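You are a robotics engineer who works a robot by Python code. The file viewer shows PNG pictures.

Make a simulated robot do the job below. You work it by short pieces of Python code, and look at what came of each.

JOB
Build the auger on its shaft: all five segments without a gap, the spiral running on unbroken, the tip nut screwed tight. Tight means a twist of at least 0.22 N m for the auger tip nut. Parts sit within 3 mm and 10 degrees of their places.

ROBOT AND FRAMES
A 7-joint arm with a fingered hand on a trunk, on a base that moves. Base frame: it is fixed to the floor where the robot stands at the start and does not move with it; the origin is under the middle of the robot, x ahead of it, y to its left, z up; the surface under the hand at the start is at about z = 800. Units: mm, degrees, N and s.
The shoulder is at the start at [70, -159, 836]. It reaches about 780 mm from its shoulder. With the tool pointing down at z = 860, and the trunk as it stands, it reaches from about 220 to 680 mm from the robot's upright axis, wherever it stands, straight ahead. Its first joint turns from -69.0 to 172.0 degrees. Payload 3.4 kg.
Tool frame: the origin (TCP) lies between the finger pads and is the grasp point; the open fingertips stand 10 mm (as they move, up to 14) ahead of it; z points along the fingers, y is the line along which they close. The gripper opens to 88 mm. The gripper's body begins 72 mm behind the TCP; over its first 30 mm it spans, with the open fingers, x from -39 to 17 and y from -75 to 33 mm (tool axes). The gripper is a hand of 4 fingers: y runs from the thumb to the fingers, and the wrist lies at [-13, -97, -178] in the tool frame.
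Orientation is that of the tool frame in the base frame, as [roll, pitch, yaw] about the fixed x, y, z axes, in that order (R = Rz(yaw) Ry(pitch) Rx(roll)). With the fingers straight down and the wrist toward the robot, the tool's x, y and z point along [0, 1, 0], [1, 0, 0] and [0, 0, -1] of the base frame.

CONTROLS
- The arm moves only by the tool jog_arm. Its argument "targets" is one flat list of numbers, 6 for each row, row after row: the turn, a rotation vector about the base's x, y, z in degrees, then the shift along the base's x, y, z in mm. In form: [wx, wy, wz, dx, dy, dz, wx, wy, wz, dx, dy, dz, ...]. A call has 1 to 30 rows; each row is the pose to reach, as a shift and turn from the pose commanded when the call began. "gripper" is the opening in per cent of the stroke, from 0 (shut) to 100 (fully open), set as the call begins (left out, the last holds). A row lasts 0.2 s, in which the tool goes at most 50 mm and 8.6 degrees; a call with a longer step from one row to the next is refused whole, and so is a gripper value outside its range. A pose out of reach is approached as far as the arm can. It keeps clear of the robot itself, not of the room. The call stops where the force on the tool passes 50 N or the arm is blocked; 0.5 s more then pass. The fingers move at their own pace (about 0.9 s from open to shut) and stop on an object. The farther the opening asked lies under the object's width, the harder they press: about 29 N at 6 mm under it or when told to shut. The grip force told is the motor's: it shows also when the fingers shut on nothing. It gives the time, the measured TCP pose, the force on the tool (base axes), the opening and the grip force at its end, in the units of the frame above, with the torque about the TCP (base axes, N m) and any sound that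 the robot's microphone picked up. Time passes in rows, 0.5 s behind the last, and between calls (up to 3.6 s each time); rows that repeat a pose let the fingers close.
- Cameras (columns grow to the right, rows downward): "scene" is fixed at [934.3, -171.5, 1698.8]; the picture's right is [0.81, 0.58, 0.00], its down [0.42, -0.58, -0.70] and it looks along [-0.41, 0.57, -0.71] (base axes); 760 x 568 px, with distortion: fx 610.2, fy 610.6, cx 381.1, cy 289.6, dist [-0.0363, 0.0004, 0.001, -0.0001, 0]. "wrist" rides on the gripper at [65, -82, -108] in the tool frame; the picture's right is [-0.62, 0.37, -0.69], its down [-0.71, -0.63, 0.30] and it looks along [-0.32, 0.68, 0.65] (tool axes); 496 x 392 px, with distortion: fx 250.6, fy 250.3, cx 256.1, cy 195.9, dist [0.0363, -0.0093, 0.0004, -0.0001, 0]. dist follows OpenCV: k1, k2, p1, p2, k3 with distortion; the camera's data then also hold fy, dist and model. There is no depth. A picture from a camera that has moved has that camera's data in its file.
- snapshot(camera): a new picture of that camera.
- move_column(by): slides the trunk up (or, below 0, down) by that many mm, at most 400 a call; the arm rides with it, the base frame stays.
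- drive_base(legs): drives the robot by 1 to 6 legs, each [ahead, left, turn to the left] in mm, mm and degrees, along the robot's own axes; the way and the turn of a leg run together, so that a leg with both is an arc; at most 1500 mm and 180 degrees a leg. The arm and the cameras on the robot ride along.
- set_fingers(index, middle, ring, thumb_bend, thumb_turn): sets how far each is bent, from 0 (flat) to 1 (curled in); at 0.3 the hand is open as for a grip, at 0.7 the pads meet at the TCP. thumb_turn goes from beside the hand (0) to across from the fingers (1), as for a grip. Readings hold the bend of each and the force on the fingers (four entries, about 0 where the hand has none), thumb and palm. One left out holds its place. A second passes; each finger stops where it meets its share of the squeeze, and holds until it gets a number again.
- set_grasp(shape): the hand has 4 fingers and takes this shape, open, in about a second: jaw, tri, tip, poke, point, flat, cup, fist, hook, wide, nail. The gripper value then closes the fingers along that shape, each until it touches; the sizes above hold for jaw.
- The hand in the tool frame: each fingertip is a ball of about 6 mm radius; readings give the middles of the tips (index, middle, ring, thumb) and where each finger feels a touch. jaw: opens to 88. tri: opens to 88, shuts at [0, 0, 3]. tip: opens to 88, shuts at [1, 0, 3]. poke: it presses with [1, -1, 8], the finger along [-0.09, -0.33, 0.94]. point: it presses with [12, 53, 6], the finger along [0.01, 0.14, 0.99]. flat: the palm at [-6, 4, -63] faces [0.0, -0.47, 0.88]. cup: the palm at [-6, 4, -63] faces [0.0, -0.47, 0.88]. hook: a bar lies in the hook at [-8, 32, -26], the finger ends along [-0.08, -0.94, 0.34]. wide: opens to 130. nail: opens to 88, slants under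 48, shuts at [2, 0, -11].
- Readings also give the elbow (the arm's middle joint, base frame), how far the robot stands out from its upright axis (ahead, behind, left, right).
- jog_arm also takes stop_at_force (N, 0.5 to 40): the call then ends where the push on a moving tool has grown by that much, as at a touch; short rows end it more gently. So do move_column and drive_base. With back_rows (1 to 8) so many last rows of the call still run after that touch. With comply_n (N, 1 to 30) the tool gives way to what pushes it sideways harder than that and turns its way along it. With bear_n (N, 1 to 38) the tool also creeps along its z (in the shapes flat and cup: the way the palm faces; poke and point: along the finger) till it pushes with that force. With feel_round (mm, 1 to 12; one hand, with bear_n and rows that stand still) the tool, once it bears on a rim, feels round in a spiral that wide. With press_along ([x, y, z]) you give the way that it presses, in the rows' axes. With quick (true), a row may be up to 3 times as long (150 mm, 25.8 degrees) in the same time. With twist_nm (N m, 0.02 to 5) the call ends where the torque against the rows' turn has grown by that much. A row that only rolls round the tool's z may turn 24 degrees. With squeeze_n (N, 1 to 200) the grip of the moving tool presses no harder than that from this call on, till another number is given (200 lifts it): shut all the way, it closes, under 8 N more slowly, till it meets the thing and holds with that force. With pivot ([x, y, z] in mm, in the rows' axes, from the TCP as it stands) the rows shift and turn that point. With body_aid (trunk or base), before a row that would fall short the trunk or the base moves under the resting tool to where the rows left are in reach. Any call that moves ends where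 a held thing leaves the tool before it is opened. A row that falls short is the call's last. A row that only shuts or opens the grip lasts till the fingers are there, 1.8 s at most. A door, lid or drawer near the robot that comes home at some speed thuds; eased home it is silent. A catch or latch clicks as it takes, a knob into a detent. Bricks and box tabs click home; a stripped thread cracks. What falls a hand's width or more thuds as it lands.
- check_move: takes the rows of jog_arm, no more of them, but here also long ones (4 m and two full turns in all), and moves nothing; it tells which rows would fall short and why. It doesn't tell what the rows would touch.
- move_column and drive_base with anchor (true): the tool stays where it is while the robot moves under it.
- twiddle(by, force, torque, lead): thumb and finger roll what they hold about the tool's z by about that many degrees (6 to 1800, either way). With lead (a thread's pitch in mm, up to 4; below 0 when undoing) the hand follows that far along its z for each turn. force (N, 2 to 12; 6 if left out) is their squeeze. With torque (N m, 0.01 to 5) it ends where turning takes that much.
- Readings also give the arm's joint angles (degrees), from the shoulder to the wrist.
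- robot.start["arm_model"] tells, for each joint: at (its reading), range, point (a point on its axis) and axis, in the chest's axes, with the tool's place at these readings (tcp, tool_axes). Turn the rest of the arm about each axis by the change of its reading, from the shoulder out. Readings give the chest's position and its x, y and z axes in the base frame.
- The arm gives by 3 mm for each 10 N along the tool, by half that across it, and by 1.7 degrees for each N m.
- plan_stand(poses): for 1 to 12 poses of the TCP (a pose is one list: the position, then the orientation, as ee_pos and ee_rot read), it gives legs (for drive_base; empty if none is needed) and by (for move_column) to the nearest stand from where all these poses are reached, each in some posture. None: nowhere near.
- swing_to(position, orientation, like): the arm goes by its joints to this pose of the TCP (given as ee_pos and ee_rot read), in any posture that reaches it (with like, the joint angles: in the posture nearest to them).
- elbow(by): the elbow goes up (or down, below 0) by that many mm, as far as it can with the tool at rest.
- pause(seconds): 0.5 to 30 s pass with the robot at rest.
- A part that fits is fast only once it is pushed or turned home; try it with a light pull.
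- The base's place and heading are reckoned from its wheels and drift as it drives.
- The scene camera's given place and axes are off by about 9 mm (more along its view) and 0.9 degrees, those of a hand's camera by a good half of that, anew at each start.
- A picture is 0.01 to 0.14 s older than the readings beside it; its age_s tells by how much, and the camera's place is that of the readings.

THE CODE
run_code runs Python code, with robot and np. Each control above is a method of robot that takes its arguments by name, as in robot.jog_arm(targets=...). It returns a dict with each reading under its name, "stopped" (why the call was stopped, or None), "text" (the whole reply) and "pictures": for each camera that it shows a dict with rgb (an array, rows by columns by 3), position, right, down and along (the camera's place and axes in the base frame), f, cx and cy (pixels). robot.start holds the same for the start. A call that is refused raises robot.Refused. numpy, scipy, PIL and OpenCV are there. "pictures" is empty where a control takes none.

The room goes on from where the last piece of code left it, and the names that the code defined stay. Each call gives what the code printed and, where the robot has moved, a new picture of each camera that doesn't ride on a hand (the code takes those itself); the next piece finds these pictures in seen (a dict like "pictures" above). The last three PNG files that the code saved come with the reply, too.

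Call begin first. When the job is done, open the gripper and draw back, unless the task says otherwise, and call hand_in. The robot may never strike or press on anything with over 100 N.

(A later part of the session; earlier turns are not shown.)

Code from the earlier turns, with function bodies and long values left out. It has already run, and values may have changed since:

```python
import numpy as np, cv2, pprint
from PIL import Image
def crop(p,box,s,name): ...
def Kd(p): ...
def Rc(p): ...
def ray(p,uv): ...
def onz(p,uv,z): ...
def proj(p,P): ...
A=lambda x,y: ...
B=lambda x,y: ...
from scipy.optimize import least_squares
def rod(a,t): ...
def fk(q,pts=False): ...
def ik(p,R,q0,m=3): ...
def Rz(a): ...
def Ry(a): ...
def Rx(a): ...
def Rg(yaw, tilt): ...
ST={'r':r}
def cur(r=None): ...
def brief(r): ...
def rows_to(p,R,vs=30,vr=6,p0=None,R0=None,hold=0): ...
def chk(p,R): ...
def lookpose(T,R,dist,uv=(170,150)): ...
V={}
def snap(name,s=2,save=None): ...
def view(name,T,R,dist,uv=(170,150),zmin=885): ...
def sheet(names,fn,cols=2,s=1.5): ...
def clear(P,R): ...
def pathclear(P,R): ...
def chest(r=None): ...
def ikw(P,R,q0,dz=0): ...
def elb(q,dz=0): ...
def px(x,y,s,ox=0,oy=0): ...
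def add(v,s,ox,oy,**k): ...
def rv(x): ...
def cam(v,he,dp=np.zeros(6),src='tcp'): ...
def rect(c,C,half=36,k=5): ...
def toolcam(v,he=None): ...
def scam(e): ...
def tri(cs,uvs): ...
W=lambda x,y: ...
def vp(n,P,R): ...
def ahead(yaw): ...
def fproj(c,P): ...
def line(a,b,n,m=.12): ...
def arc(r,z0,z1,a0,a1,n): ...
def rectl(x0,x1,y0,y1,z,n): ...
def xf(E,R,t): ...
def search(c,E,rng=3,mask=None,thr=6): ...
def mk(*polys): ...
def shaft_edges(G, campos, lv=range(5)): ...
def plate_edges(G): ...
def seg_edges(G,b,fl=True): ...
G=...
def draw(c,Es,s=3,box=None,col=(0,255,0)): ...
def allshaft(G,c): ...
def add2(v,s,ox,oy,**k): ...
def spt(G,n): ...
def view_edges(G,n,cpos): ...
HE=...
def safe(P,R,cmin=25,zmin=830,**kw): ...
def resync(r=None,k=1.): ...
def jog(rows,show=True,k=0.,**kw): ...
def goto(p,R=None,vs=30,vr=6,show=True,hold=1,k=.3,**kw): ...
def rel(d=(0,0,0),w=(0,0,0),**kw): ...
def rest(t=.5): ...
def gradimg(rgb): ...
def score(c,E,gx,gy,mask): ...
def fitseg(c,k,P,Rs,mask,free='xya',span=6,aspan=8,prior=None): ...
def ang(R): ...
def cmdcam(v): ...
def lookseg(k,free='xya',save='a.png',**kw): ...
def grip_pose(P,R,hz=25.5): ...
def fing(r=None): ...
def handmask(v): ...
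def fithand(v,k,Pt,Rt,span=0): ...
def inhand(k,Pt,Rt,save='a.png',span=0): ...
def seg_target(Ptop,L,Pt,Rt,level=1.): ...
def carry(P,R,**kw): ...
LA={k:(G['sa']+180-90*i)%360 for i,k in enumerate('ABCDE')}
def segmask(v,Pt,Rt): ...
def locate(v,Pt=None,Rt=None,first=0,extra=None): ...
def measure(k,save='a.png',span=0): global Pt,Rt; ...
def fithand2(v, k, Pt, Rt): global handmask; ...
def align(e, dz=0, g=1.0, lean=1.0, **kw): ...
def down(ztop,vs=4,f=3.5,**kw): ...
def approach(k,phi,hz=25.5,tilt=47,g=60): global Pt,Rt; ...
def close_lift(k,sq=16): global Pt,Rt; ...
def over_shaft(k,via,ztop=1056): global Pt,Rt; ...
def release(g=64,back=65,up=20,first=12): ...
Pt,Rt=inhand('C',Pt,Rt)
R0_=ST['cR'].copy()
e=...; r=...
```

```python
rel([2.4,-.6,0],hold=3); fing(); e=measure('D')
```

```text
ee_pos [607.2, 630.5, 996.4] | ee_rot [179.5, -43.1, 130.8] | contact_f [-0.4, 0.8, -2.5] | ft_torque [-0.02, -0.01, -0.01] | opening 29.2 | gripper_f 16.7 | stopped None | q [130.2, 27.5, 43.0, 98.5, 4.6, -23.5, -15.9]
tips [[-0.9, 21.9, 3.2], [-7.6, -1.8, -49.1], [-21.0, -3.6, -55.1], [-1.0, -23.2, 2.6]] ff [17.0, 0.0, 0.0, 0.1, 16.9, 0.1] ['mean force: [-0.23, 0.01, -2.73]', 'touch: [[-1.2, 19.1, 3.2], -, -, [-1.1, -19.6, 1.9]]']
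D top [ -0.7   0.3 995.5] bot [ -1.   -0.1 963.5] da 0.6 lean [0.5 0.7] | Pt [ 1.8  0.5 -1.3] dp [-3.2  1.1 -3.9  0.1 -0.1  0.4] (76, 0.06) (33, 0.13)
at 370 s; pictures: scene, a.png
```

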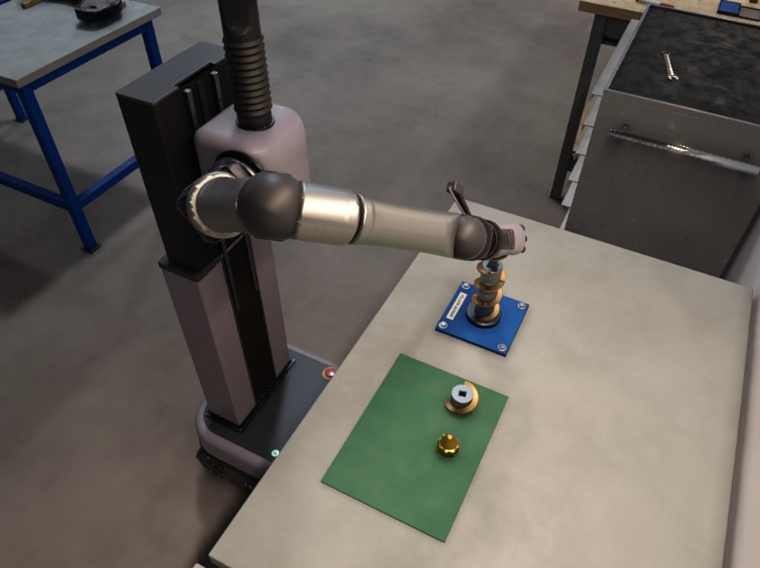

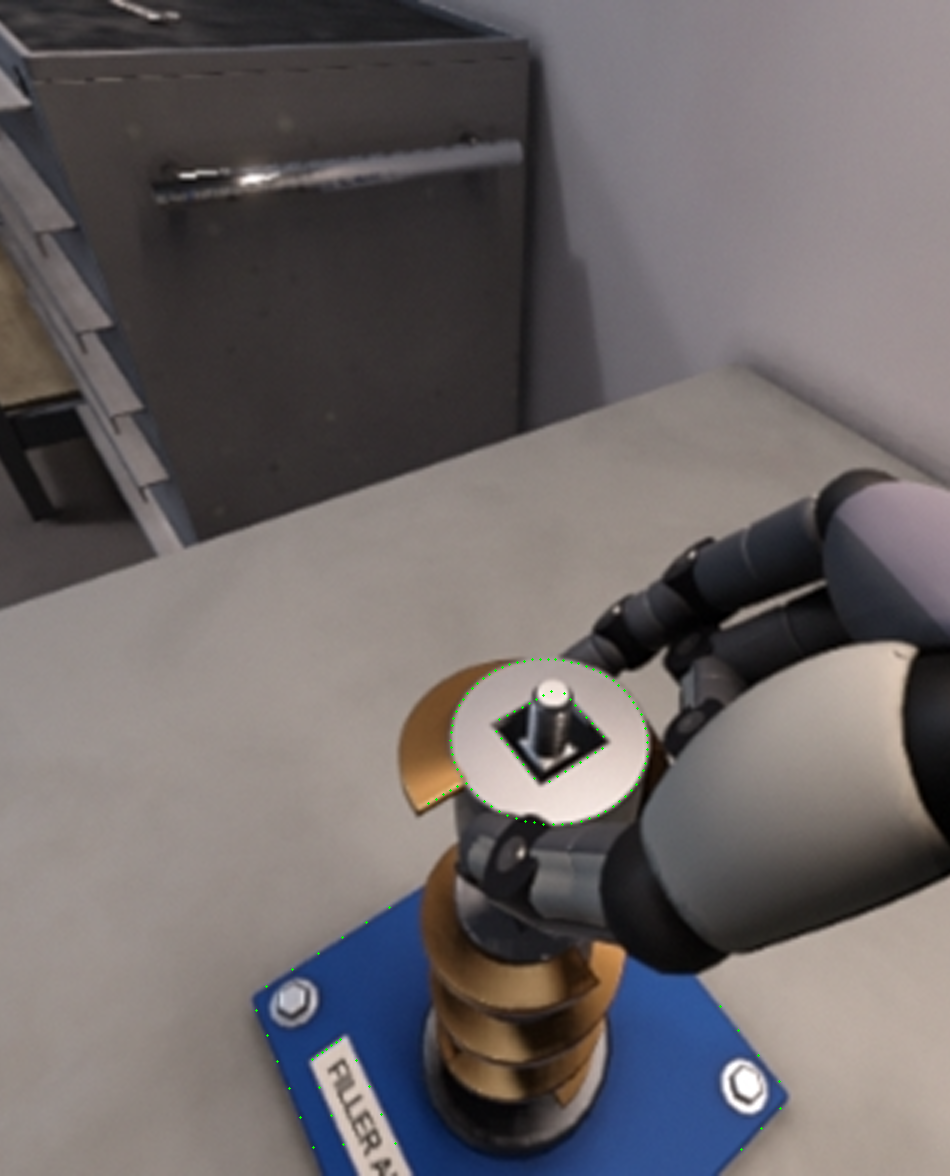

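```python
rel([.5,0,0],show=False)
r=down(957,vs=1.5,f=5)
rest(); fing(); e=measure('D')
```

```text
ee_pos [609.3, 630.7, 959.1] | ee_rot [179.2, -43.1, 130.9] | contact_f [-0.3, 0.5, -0.1] | ft_torque [0.03, -0.02, -0.03] | opening 29.4 | gripper_f 16.9 | stopped stopped in row 30: the force on the tool changed by as much as was asked; the commanded pose now lies on the row's line, as far along as the tool got | q [124.0, 28.4, 44.2, 98.7, 3.7, -19.8, -19.8]
tips [[0.4, 21.9, 2.9], [-7.6, -1.8, -49.1], [-21.0, -3.6, -55.1], [-0.2, -23.5, 2.0]] ff [16.5, 0.0, 0.0, 0.0, 16.6, 0.0] ['touch: [[0.9, 18.5, 2.7], -, -, [-0.2, -18.6, 2.3]]']
tips [[0.4, 21.9, 2.9], [-7.6, -1.8, -49.1], [-21.0, -3.6, -55.1], [-0.2, -23.5, 2.0]] ff [16.5, 0.0, 0.1, 0.1, 16.6, 0.1] ['mean force: [-0.33, -0.02, -0.22]', 'touch: [[-0.2, 18.6, 3.4], -, -, [-0.4, -19.3, 1.6]]']
D top [  0.   -0.9 964. ] bot [  0.7  -1.  932. ] da -1.9 lean [-1.2  0.2] | Pt [ 2.9  0.7 -2. ] dp [-2.8 -0.5  1.5 -0.1 -0.3 -1.2] (66, 0.1) (41, 0.17)
at 377 s; pictures: scene, a.png
```

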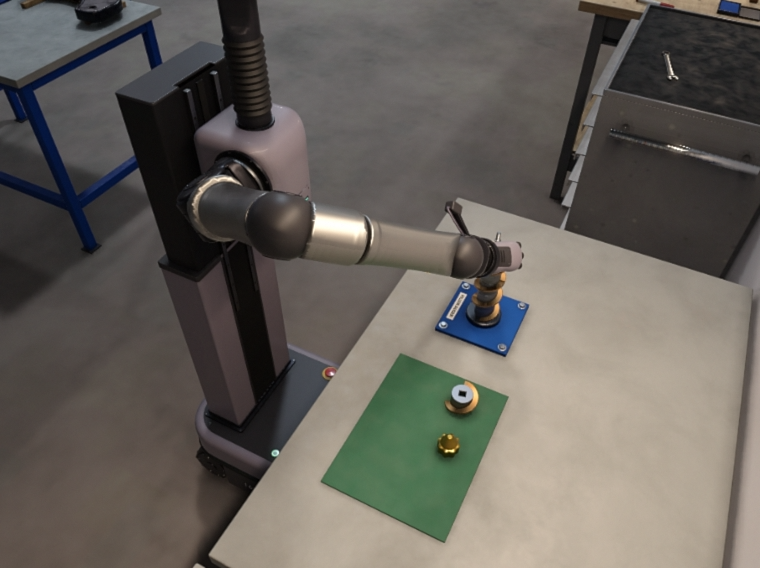

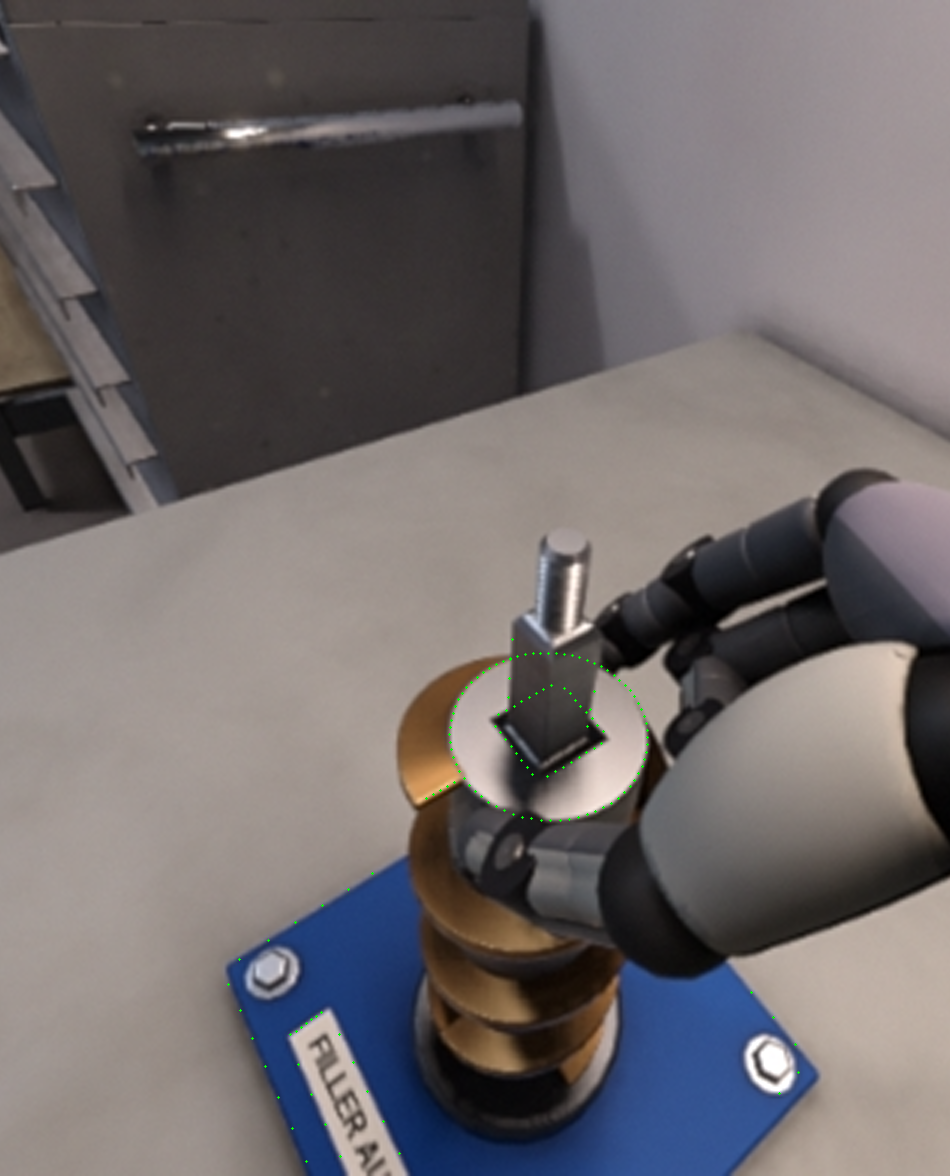

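```python
release(back=55,up=0)
v=snap('chkD'); crop(v,(60,100,280,392),4,'b.png')
safe([670,480,930],Rg(0,45))
approach('E',120,25.5,45)
```

```text
ee_pos [609.4, 630.7, 959.2] | ee_rot [179.4, -43.1, 130.8] | contact_f [0.1, 0.5, 0.6] | ft_torque [-0.02, 0.01, -0.02] | opening 57.4 | gripper_f 0.1 | stopped None | q [124.0, 28.3, 44.2, 98.7, 3.7, -19.9, -19.7]
tips [[0.0, 34.4, 3.6], [-6.8, -2.9, -39.9], [-20.7, -5.8, -47.4], [-0.1, -35.3, 2.2]] ff [0.0, 0.0, 0.0, 0.1, 0.0, 0.0] ['mean force: [-0.16, 0.09, 0.12]']
ee_pos [645.7, 586.2, 970.9] | ee_rot [179.4, -43.1, 130.8] | contact_f [-0.5, 0.5, 0.3] | ft_torque [-0.03, 0.01, -0.02] | opening 57.3 | gripper_f 0.1 | stopped None | q [124.0, 32.6, 42.5, 91.8, 2.4, -29.7, -21.9]
ee_pos [668.6, 483.0, 929.5] | ee_rot [179.8, -45.2, 90.4] | contact_f [0.9, -0.3, -0.6] | ft_torque [-0.01, 0.01, 0.03] | opening 57.3 | gripper_f 0.1 | stopped None | q [137.5, 45.4, 23.4, 117.0, 7.6, 10.2, -11.5]
E seen at [679.  425.9 816. ] 203.2 tilt [0. 0.] (58, 0.15)
ee_pos [677.1, 422.5, 812.4] | ee_rot [179.9, -44.8, 53.3] | contact_f [-1.6, 0.5, 0.0] | ft_torque [0.02, 0.0, 0.0] | opening 52.8 | gripper_f 0.1 | stopped None | q [115.0, 41.3, 26.8, 120.4, 8.4, 55.4, 7.9]
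tips [[-0.4, 32.3, 4.3], [-6.8, -2.9, -39.9], [-20.4, -5.9, -47.0], [-0.3, -33.5, 1.6]] ff [0.0, 0.0, 0.0, 0.0, 0.0, 0.0] ['mean force: [0.03, -0.14, -0.22]']
E seen at [679.6 425.6 816. ] 203.3 tilt [0. 0.] (63, 0.14)
E in hand [ 4.6  0.4 -1.1] world top [679.9 425.5 815.4] ang 202.7 lean [-0.5  0.3] (101, 0.06)
grip centre [679.  425.9 809.5]
at 393 s; pictures: scene, b.png, a.png
```

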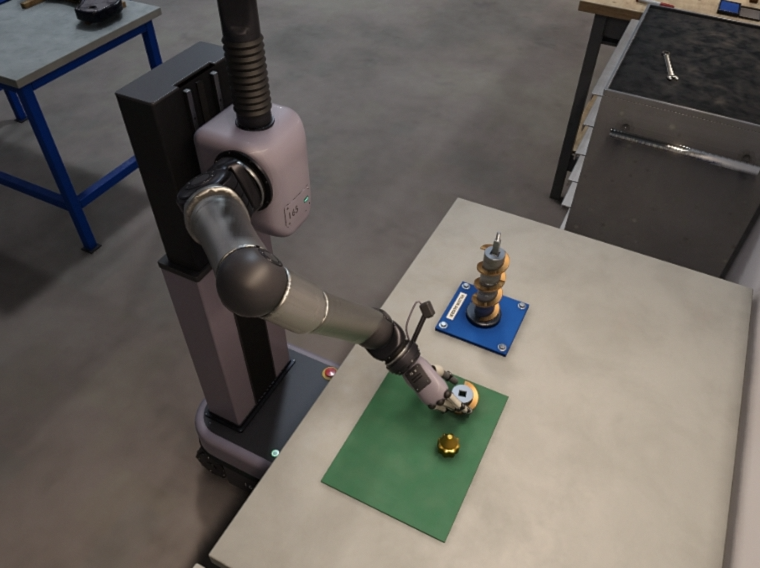

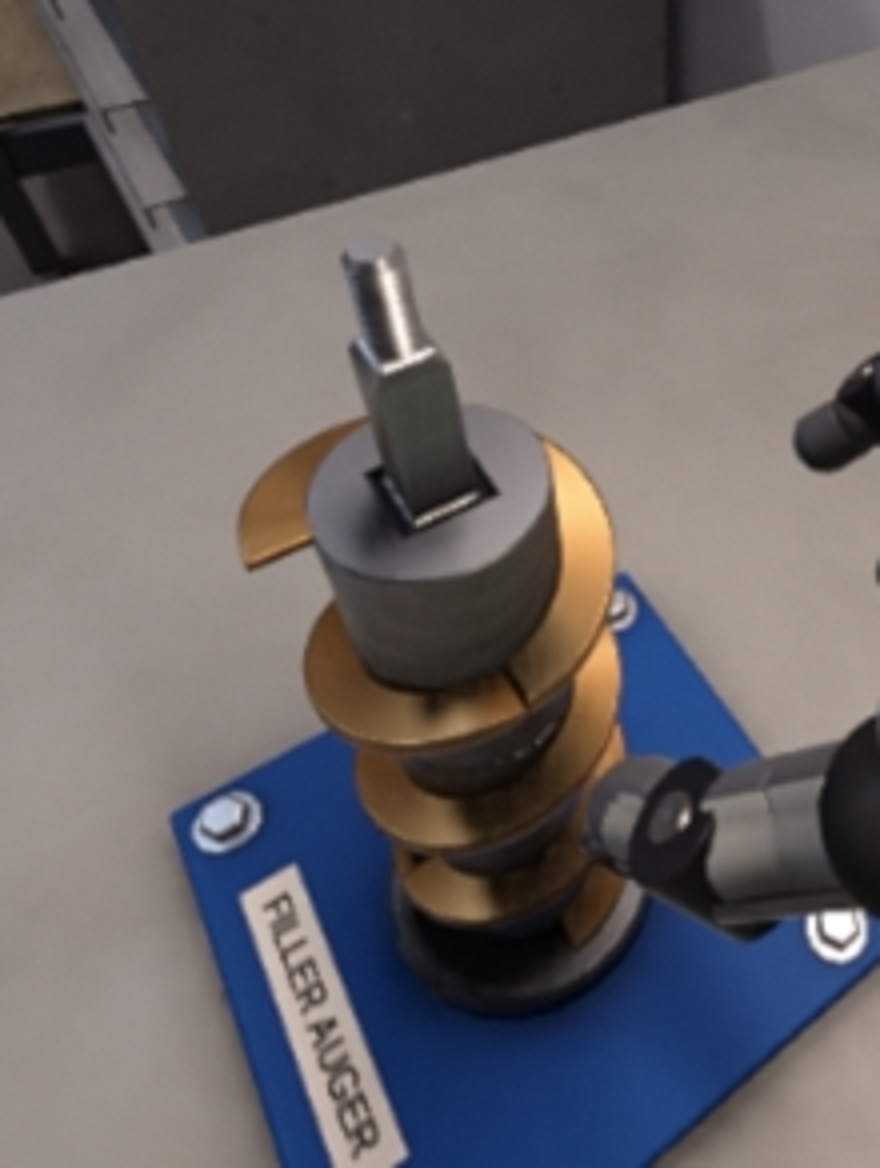

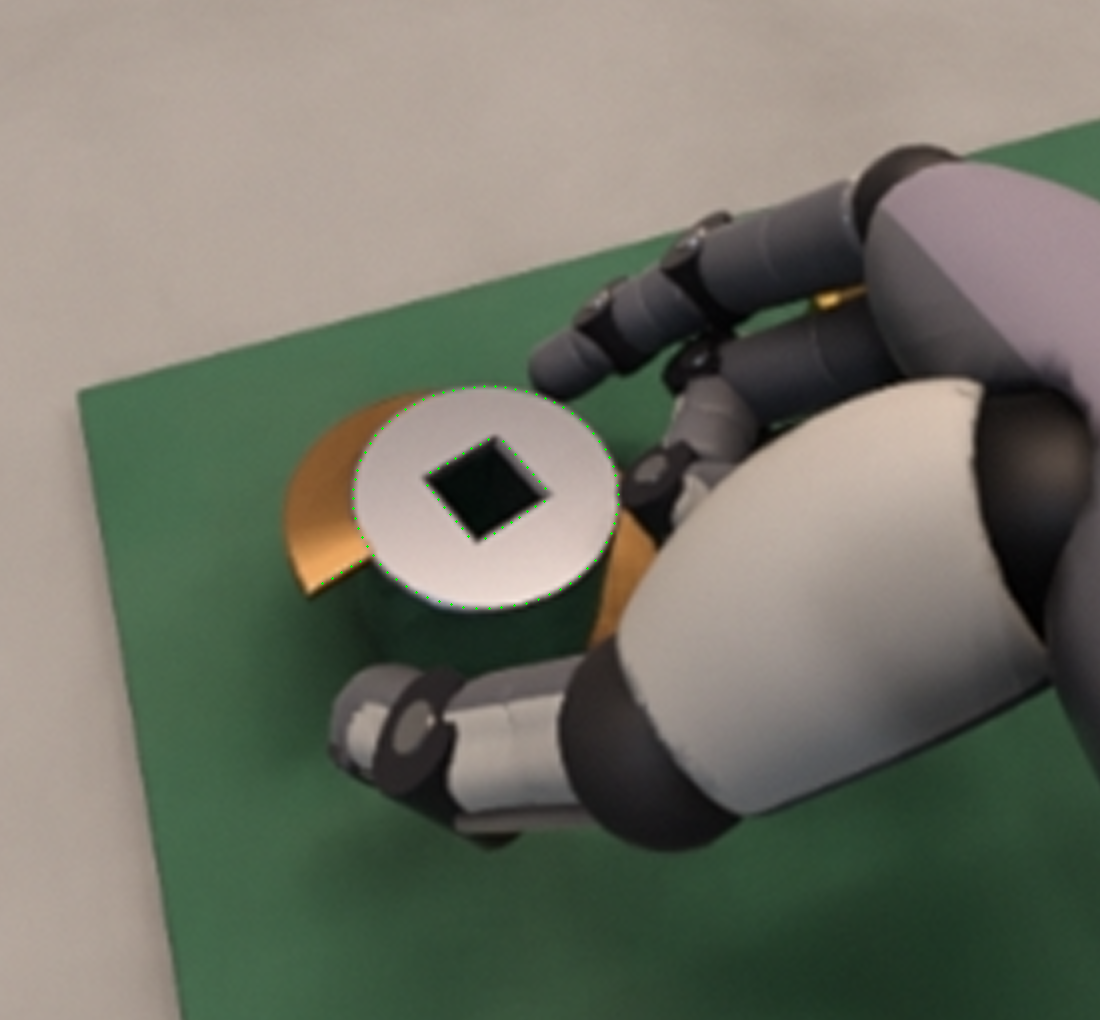

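```python
close_lift('E',18)
t=ST['r']['text']; 
e=over_shaft('E',[((685,480),None)],1053)
print(chk(ST['cp']+[0,0,-70],ST['cR']))
```

```text
ee_pos [677.5, 422.5, 812.6] | ee_rot [179.8, -44.9, 53.4] | contact_f [1.7, 0.6, 1.2] | ft_torque [-0.05, -0.02, 0.02] | opening 30.2 | gripper_f 18.0 | stopped None | q [115.0, 41.3, 26.7, 120.4, 8.4, 55.4, 7.9]
tips [[-0.9, 21.5, 2.9], [-7.1, -3.0, -49.0], [-21.0, -5.2, -52.8], [-0.2, -23.0, 1.3]] ff [17.3, 0.0, 0.0, 0.1, 16.2, 0.1] ['mean force: [0.82, 0.16, 0.49]', 'touch: [[-1.0, 19.6, 2.9], -, -, [-0.2, -20.0, 2.3]]']
tips [[-0.9, 21.5, 2.9], [-7.0, -1.6, -49.4], [-22.1, -3.3, -55.2], [-0.2, -23.0, 1.3]] ff [17.3, 0.1, 0.1, 0.0, 16.1, 0.0] ['mean force: [1.58, 0.09, 0.9]', 'touch: [[-1.4, 19.2, 2.3], -, -, [0.0, -20.4, 1.9]]']
E in hand [ 4.2  0.  -1.2] world top [680.3 425.  815.2] ang 202.3 lean [-0.4 -0.2] (89, 0.06)
ee_pos [680.3, 422.2, 821.8] | ee_rot [179.9, -44.8, 53.3] | contact_f [0.9, 0.9, -3.4] | ft_torque [0.01, -0.03, 0.01] | opening 29.5 | gripper_f 18.3 | stopped None | q [117.4, 41.7, 26.3, 121.2, 10.2, 54.6, 6.7]
tips [[-0.9, 21.5, 2.9], [-7.0, -1.6, -49.4], [-21.6, -3.2, -55.9], [-1.0, -22.9, 1.9]] ff [16.7, 0.1, 0.1, 0.0, 16.5, 0.0] ['mean force: [-0.1, 0.01, -2.78]', 'touch: [[-1.3, 19.2, 2.5], -, -, [-0.8, -19.7, 1.4]]']
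E in hand [ 3.4 -0.2 -0.7] world top [680.  424.9 826.3] ang 202.8 lean [-0.1  1.3] (87, 0.04)
tips [[-0.9, 21.5, 2.9], [-7.0, -1.6, -49.4], [-21.6, -3.2, -55.9], [-1.0, -22.9, 1.9]] ff [16.6, 0.1, 0.1, 0.0, 16.7, 0.0] ['mean force: [0.02, -0.14, -2.83]', 'touch: [[-1.4, 19.1, 2.7], -, -, [-1.2, -19.7, 1.7]]']
tips [[-1.3, 22.7, 3.1], [-7.0, -1.6, -49.4], [-21.6, -3.2, -55.9], [-1.0, -22.9, 1.9]] ff [17.2, 0.1, 0.0, 0.1, 17.3, 0.0] ['mean force: [-0.16, 0.64, -2.97]', 'touch: [[-0.8, 18.9, 2.7], -, -, [-1.3, -19.2, 2.1]]']
E in hand [ 3.6  0.2 -0.6] world top [ 686.8  481.3 1053.3] ang 189.1 lean [ 1.  -1.5] (90, 0.05)
ee_pos [606.2, 631.8, 1049.4] | ee_rot [178.9, -45.5, 41.0] | contact_f [-0.6, 0.0, -3.3] | ft_torque [0.02, 0.0, 0.04] | opening 29.0 | gripper_f 17.9 | stopped None | q [145.8, 3.0, 57.4, 111.3, 82.5, 72.6, -2.4]
tips [[-1.3, 22.7, 3.1], [-7.0, -1.6, -49.4], [-21.6, -3.2, -55.9], [-1.0, -22.9, 1.9]] ff [17.1, 0.0, 0.0, 0.0, 17.1, 0.0] ['mean force: [0.17, -0.07, -3.17]', 'touch: [[-1.4, 19.5, 2.5], -, -, [-1.1, -19.1, 1.8]]']
ee_pos [604.0, 629.4, 1049.3] | ee_rot [178.2, -46.0, 41.3] | contact_f [-0.3, 0.3, -3.6] | ft_torque [0.0, 0.02, -0.02] | opening 29.0 | gripper_f 17.9 | stopped None | q [146.2, 3.0, 57.4, 112.0, 82.1, 72.8, -1.6]
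E top [   0.4   -4.1 1048.6] bot [   0.6   -4.  1016.6] da -0.0 lean [-0.5 -0.2] | Pt [ 3.6  0.3 -0.5] dp [ 0.3 -4.  -4.3  0.6 -0.3  0.1] (89, 0.05) (20, 0.06)
every row is in reach
fingertips at the last pose, as now bent (base frame): [[621.0, 614.0, 978.0], [574.0, 606.0, 1010.0], [561.0, 597.0, 1004.0], [591.0, 648.0, 978.0]]
at 410 s; pictures: scene, a.png
```

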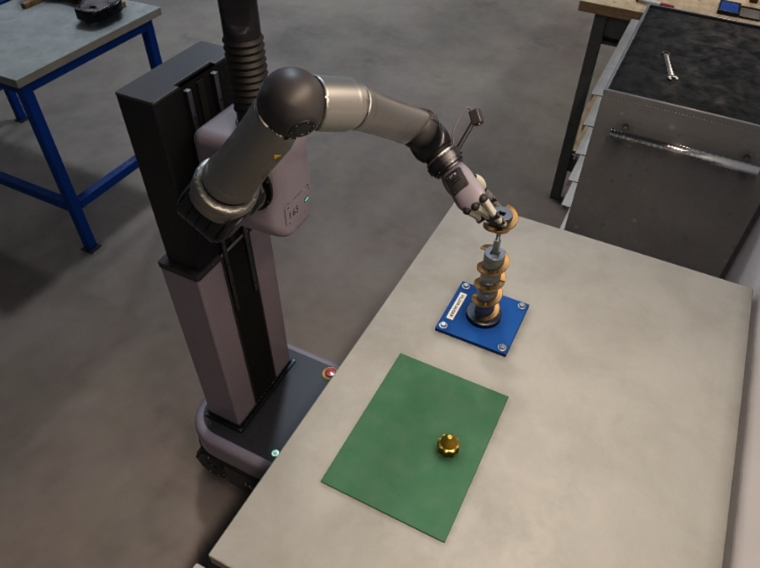

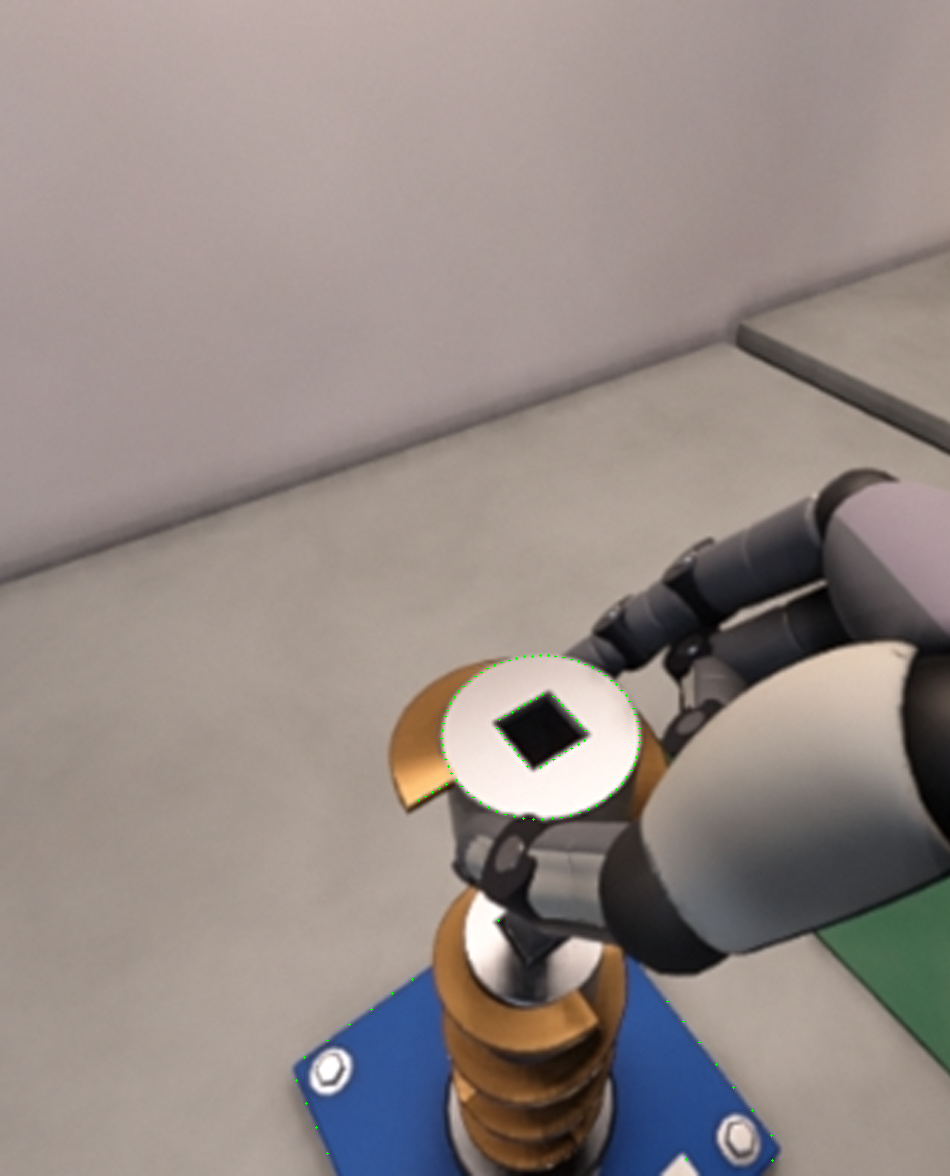

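```python
def locate2(v,n,held=None,ztop=None,save='a.png',m=None):
    """n segments are on the shaft; returns true tool pose"""
    u0=dict(v); c=cam(u0,HE); m=handmask(v) if m is None else m
    if held is not None: m=m|held
    k='ABCDE'[n-1]; zt=G['sz']+32*n if ztop is None else ztop
    Es=xf(np.vstack([arc(G['Rh'],0,0,0,355,60),arc(G['Rf'],-32*110/270+G['fz'],G['fz']-32*5/270,160,265,20),line([0,-G['Rh']-1,G['fz']],[0,-G['Rf']+1,G['fz']],4)]),Rz(LA[k]),[G['sx'],G['sy'],zt])
    Wd=lambda E:xf(E,Rz(G['sa']),[G['sx'],G['sy'],G['sz']]); l=Rz(-G['sa'])@(c['position']-[G['sx'],G['sy'],G['sz']]);ph=G['ph'];pz=G['pz']
    hull=lambda E:cv2.convexHull(np.clip(fproj(c,Wd(np.vstack(E))[:,:3]),-2000,2000).astype(np.int32))
    m1=m.copy(); cv2.fillConvexPoly(m1,hull([arc(9,32*n,32*n,0,350,12),arc(6,176,176,0,350,12)]),1)
    Ep=[rectl(G['lx0'],G['lx1'],-G['ly'],G['ly'],pz,5)]
    for sg in(1,-1):
        if sg*l[0]<ph: Ep.append(line([sg*ph,-ph,pz],[sg*ph,ph,pz],10,.04))
        if sg*l[1]<ph: Ep.append(line([-ph,sg*ph,pz],[ph,sg*ph,pz],10,.04))
    Ep=Wd(np.vstack(Ep)); m3=m.copy(); cv2.fillConvexPoly(m3,hull([arc(35,pz,pz,0,350,20),arc(33,32*n,32*n,0,350,20)]),1)
    groups=[(Es,m1),(Ep,m3)];E=np.vstack([Es,Ep]);dp=np.zeros(6);wt=np.r_[np.full(len(Es),.3),np.full(len(Ep),.8)]
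    for rng in(5,3,2,1.5):
        cc=cam(u0,HE,dp); M=[search(cc,g[0],rng,g[1],6) for g in groups]; u,nn,ok=[np.concatenate([a[i] for a in M]) for i in range(3)]
        s=least_squares(lambda d:np.r_[(((fproj(cam(u0,HE,d),E[:,:3])-u)*nn).sum(1)/wt)[ok],d/[1.5,1.5,.7,.15,.15,.15]],dp,loss='cauchy'); dp=s.x
    if save: Image.fromarray(draw(cam(u0,HE,dp),E[ok],4)[500:,400:1500]).save(save)
    return v['tcp']+dp[:3],rv(dp[3:])@v['R'],(dp,int(ok.sum()),round(float(np.median(abs(s.fun[:-6]))),2))
def measure2(k,save='a.png'):
    global Pt,Rt
    v=snap('last'); Pt,Rt,q,E0=fithand2(v,k,Pt,Rt)
    p,Rw,q2=locate2(v,'ABCDE'.index(k),segmask(v,Pt,Rt),save=save); top=p+Rw@Pt; Rs=Rw@Rt; bot=top-32*Rs[:,2]
    e=dict(top=top-[G['sx'],G['sy'],0],bot=bot-[G['sx'],G['sy'],0],da=(ang(Rs)-LA[k]+180)%360-180,Rs=Rs)
    print(k,'top',e['top'],'bot',e['bot'],'da %.1f'%e['da'],'lean',Rs[:2,2]*57.3,'| Pt',Pt,q,q2); return e
e=measure2('E')
```

```text
E top [  -1.8   -0.  1052.5] bot [  -1.4   -0.2 1020.5] da 0.8 lean [-0.6  0.3] | Pt [ 3.6  0.3 -0.5] (89, 0.05) (array([-0.6,  1. ,  0.2,  0. , -0.1,  1.1]), 64, 0.53)
at 410 s; pictures: a.png
```

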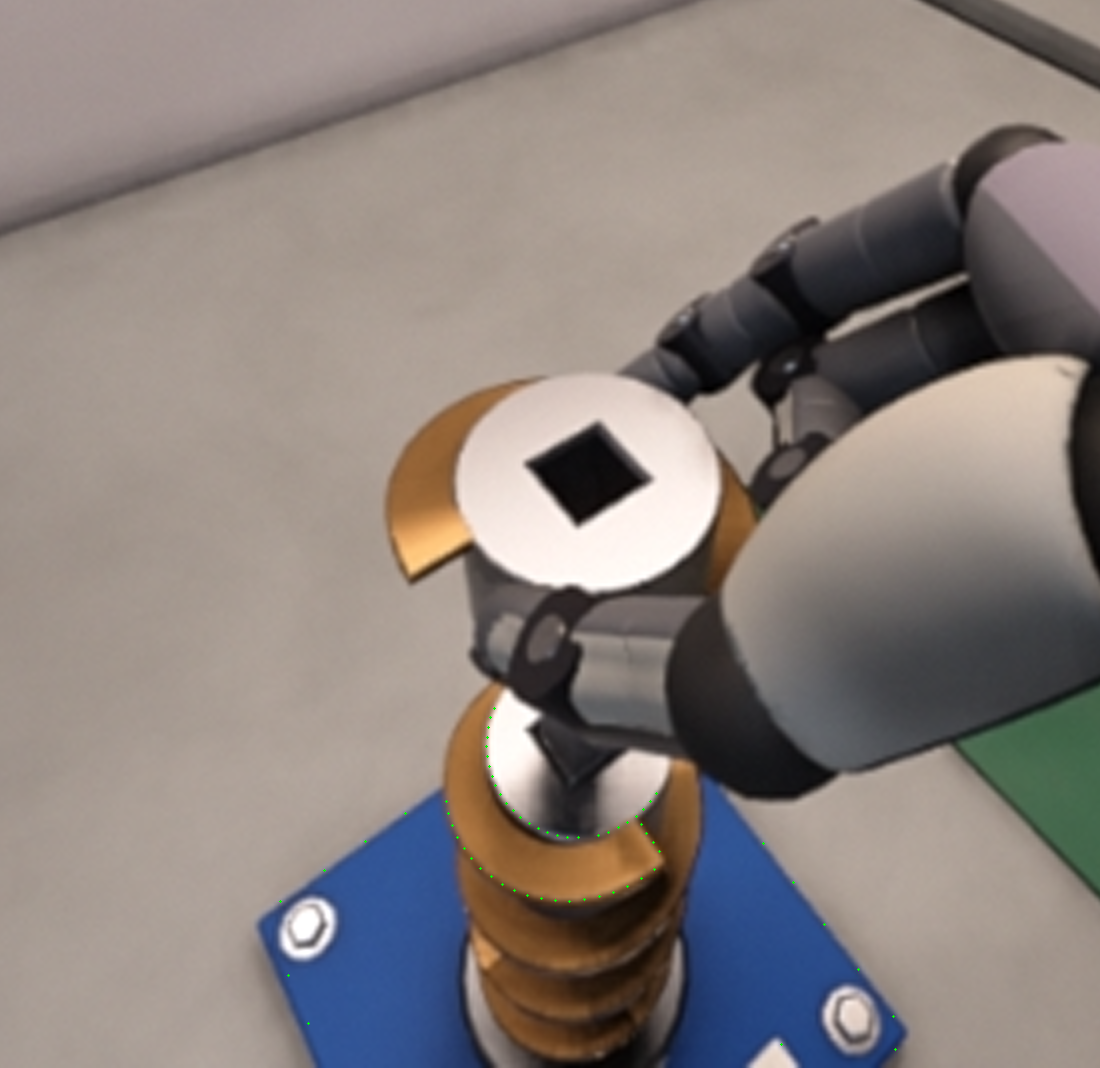

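```python
rel([1.3,.7,0],show=False)
r=down(1042,vs=2); e=measure2('E',None)
if not r['stopped']:
    r=down(1028,vs=1); e=measure2('E')
```

```text
ee_pos [606.8, 629.8, 1039.6] | ee_rot [178.2, -45.8, 41.4] | contact_f [-0.1, 0.5, -2.9] | ft_torque [0.02, 0.01, 0.0] | opening 29.3 | gripper_f 17.6 | stopped None | q [145.2, 2.3, 56.4, 112.3, 80.8, 72.4, -0.1]
tips [[-1.3, 22.7, 3.1], [-7.0, -1.6, -49.4], [-21.6, -3.2, -55.9], [-2.1, -22.7, 1.7]] ff [17.1, 0.0, 0.0, 0.0, 17.2, 0.0] ['mean force: [-0.03, -0.28, -3.04]', 'touch: [[-1.8, 18.8, 2.7], -, -, [-1.3, -18.8, 2.9]]']
E top [   0.1   -0.1 1044.1] bot [   0.7   -0.8 1012.1] da 1.1 lean [-1.1  1.2] | Pt [ 3.   0.4 -0.3] (90, 0.04) (array([-1.3,  0.8,  2.1,  0.1, -0. ,  0.1]), 64, 0.7)
ee_pos [606.5, 629.2, 1025.8] | ee_rot [178.2, -45.8, 41.4] | contact_f [-0.1, -0.6, -3.2] | ft_torque [-0.01, 0.01, -0.01] | opening 28.9 | gripper_f 18.0 | stopped None | q [144.2, 1.3, 55.6, 113.2, 79.4, 72.1, 2.3]
tips [[-1.3, 22.7, 3.1], [-7.0, -1.6, -49.4], [-21.6, -3.2, -55.9], [-0.9, -23.6, 1.9]] ff [17.2, 0.1, 0.0, 0.0, 17.2, 0.1] ['mean force: [0.06, 0.65, -3.18]', 'touch: [[-1.4, 19.1, 2.2], -, -, [-0.5, -19.2, 1.9]]']
E top [  -0.7   -0.1 1028.1] bot [ -0.3  -0.4 996.1] da 0.5 lean [-0.8  0.6] | Pt [ 3.4  0.5 -0.5] (92, 0.05) (array([-2.1,  1.4, -0.4, -0.2, -0.2, -0.1]), 57, 0.66)
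at 416 s; pictures: scene, a.png
```

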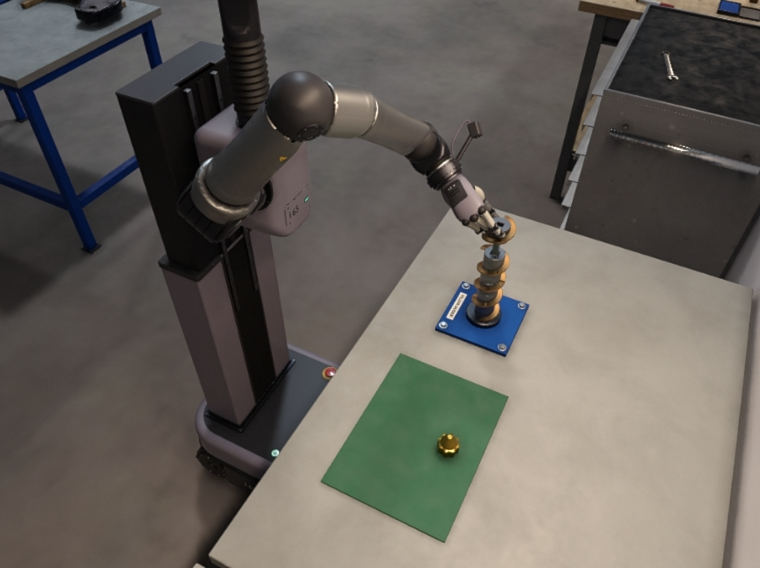

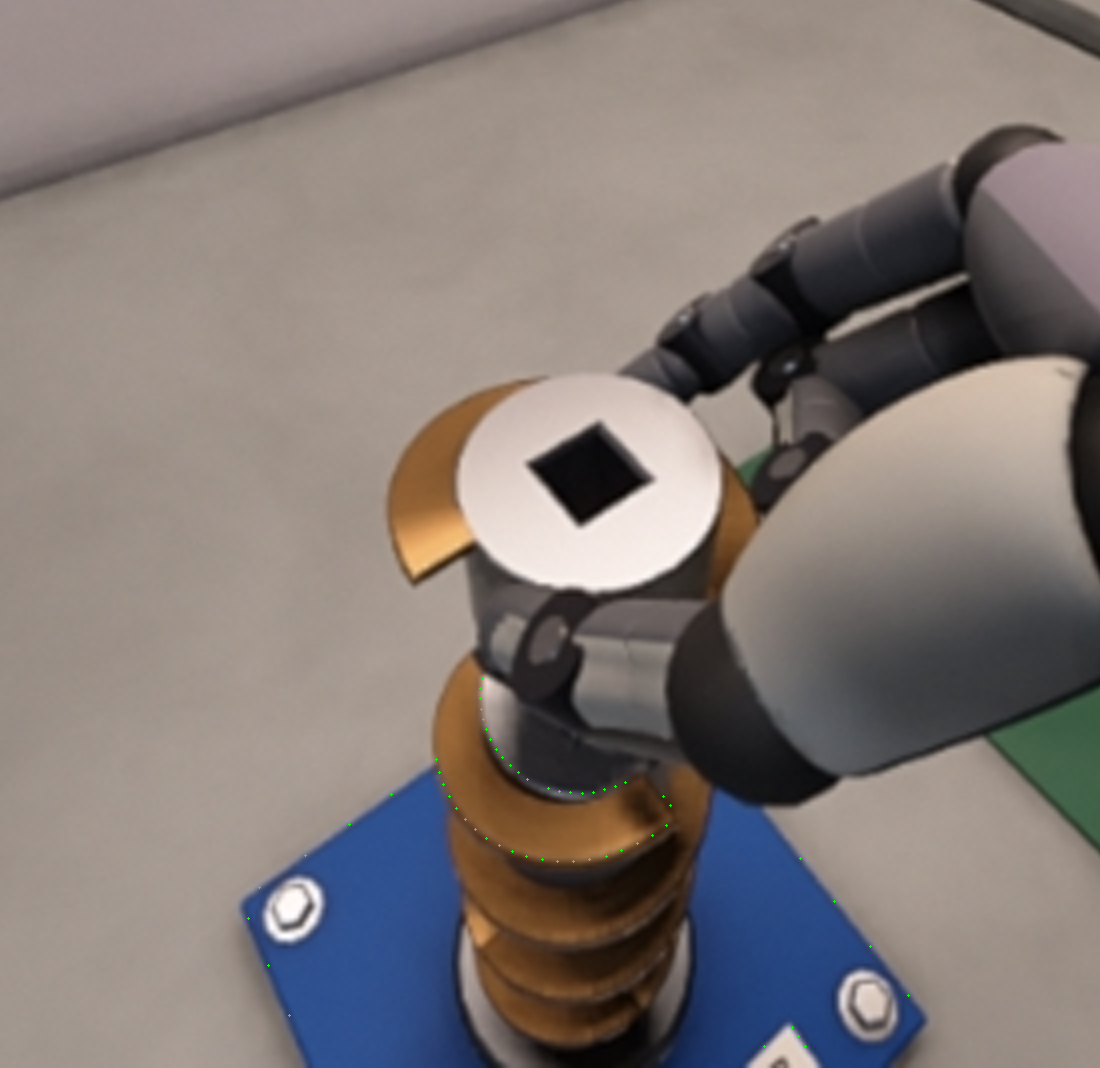

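```python
rel([.2,.8,0],show=False)
r=down(989,vs=1.4,f=5)
rest(); fing(); e=measure2('E')
```

```text
ee_pos [605.2, 630.9, 990.0] | ee_rot [178.2, -45.8, 41.4] | contact_f [1.1, -1.0, 1.0] | ft_torque [0.03, -0.01, 0.01] | opening 29.0 | gripper_f 18.0 | stopped stopped in row 30: the force on the tool changed by as much as was asked; the commanded pose now lies on the row's line, as far along as the tool got | q [140.5, -1.8, 53.0, 114.0, 75.4, 71.5, 8.4]
tips [[-1.3, 22.7, 3.1], [-7.0, -1.6, -49.4], [-21.6, -3.2, -55.9], [0.5, -23.6, 2.0]] ff [18.2, 0.1, 0.0, 0.0, 17.2, 0.1] ['touch: [[-0.8, 18.7, 3.2], -, -, [-0.1, -19.3, 2.3]]']
tips [[-1.3, 22.7, 3.1], [-7.0, -1.6, -49.4], [-21.6, -3.2, -55.9], [0.5, -23.6, 2.0]] ff [18.4, 0.0, 0.0, 0.0, 17.3, 0.0] ['mean force: [0.78, -1.03, 0.45]', 'touch: [[-1.0, 18.7, 2.9], -, -, [0.3, -19.7, 1.6]]']
E top [  1.6  -0.2 990.9] bot [  1.7   0.1 958.9] da -0.5 lean [-0.2 -0.5] | Pt [ 4.1  0.6 -0.7] (75, 0.06) (array([ 1.3, -0.5, -2.7, -0.1,  0. , -0.1]), 32, 0.25)
at 423 s; pictures: scene, a.png
```

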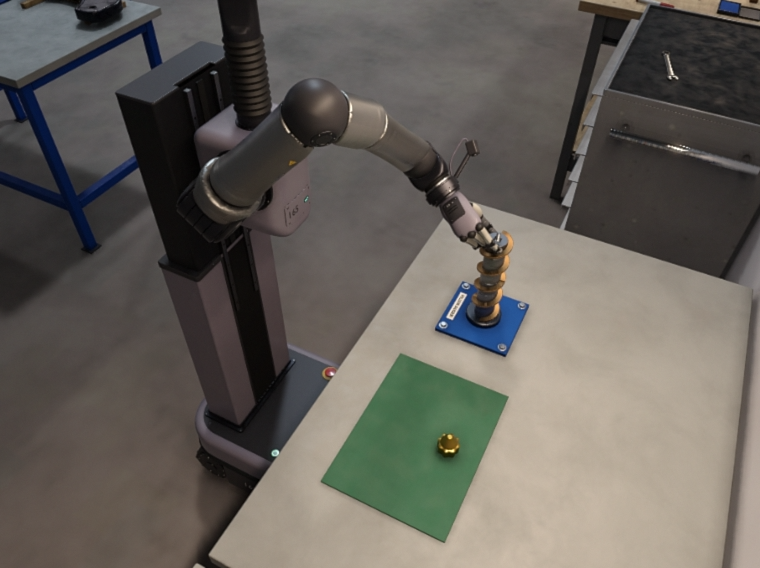

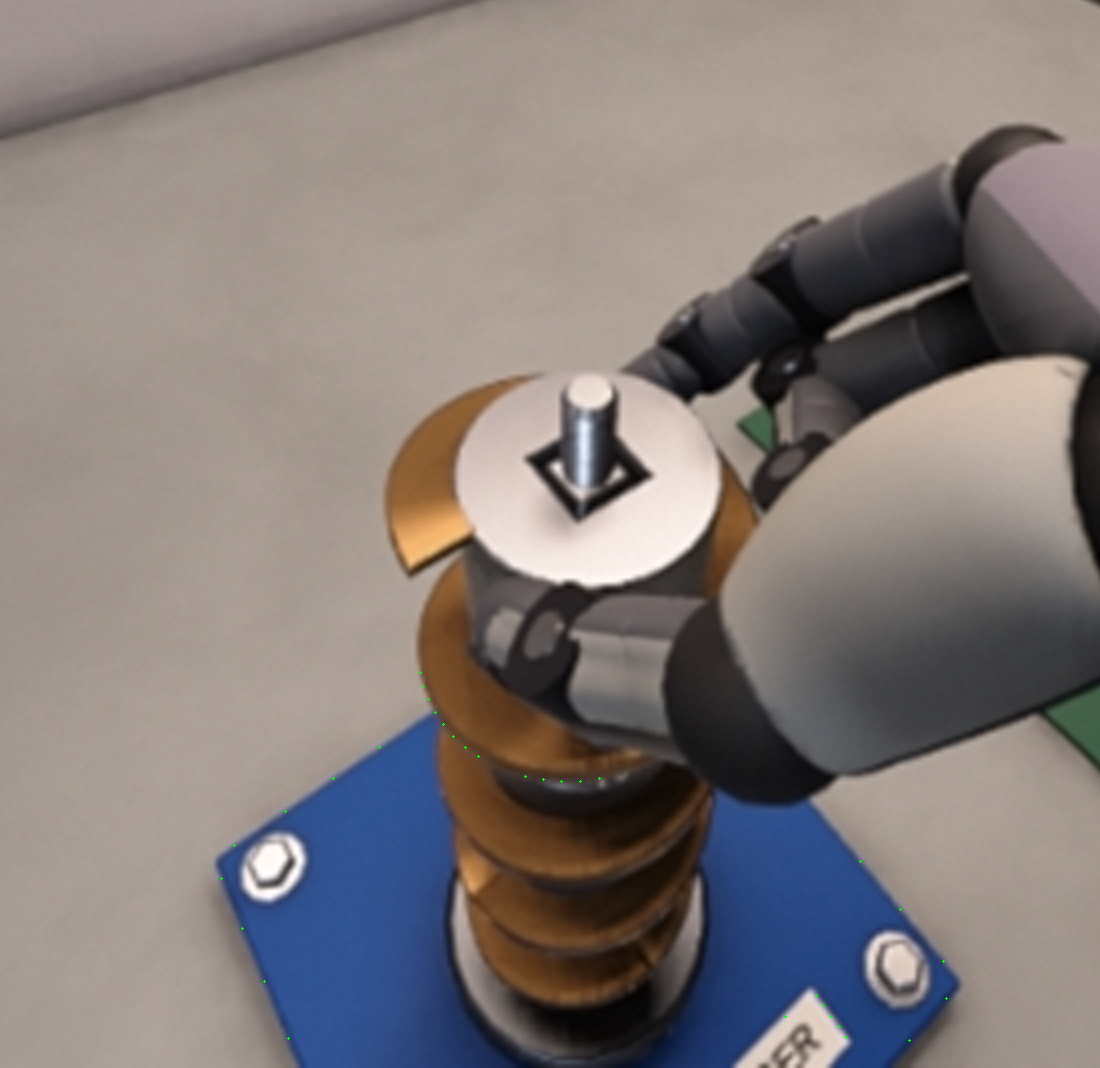

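```python
release(back=50,up=0)
safe([600,540,930],Rg(-5,55),hold=2); v=snap('chkE1'); 
safe([670,555,930],Rg(45,55),hold=2); v=snap('chkE2')
Image.fromarray(np.hstack([cv2.resize(V[n]['rgb'][20:392,20:260],None,fx=3.5,fy=3.5,interpolation=cv2.INTER_CUBIC) for n in('chkE1','chkE2')])).save('b.png')
safe([700,440,930],Rg(10,30))
safe([700,300,850],Rg(10,10),zmin=835,hold=2); v=snap('n1'); crop(v,(100,100,330,330),5,'a.png')
```

```text
ee_pos [605.5, 630.8, 989.7] | ee_rot [178.2, -45.8, 41.4] | contact_f [0.7, 0.1, 0.6] | ft_torque [0.01, 0.0, -0.02] | opening 57.3 | gripper_f 0.1 | stopped None | q [140.4, -1.8, 53.0, 114.0, 75.3, 71.4, 8.4]
tips [[-0.4, 34.0, 4.9], [-6.7, -4.6, -40.5], [-20.8, -6.2, -46.5], [-0.4, -34.9, 1.9]] ff [0.0, 0.0, 0.1, 0.1, 0.0, 0.1] ['mean force: [0.25, -0.07, -0.08]']
ee_pos [564.4, 596.2, 1001.5] | ee_rot [178.1, -46.1, 41.4] | contact_f [-0.5, -0.1, 0.6] | ft_torque [-0.01, -0.01, 0.03] | opening 57.1 | gripper_f 0.1 | stopped None | q [146.6, 3.4, 55.9, 126.2, 77.3, 74.1, 12.6]
ee_pos [598.1, 538.6, 927.8] | ee_rot [179.4, -55.6, 85.2] | contact_f [0.4, -0.9, 0.3] | ft_torque [0.0, 0.0, -0.01] | opening 57.1 | gripper_f 0.0 | stopped None | q [133.6, 41.8, 26.9, 133.7, -7.8, 35.5, 13.5]
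ee_pos [670.1, 553.2, 930.3] | ee_rot [179.7, -55.4, 135.3] | contact_f [0.7, 0.1, 0.4] | ft_torque [0.01, 0.0, -0.01] | opening 57.1 | gripper_f 0.0 | stopped None | q [91.0, 41.3, 76.9, 74.7, -21.5, -49.1, -15.0]
ee_pos [699.6, 438.7, 929.1] | ee_rot [179.6, -30.3, 100.3] | contact_f [-0.2, 0.7, -0.3] | ft_torque [-0.01, 0.01, 0.02] | opening 57.1 | gripper_f 0.1 | stopped None | q [136.8, 46.3, 26.3, 105.0, -63.3, -13.5, 43.7]
ee_pos [698.5, 299.7, 851.8] | ee_rot [179.9, -10.1, 100.1] | contact_f [0.2, -0.7, 0.2] | ft_torque [-0.01, 0.01, 0.0] | opening 57.1 | gripper_f 0.0 | stopped None | q [140.9, 44.8, 4.5, 103.5, -76.4, -8.0, 39.8]
at 438 s; pictures: scene, b.png, a.png
```

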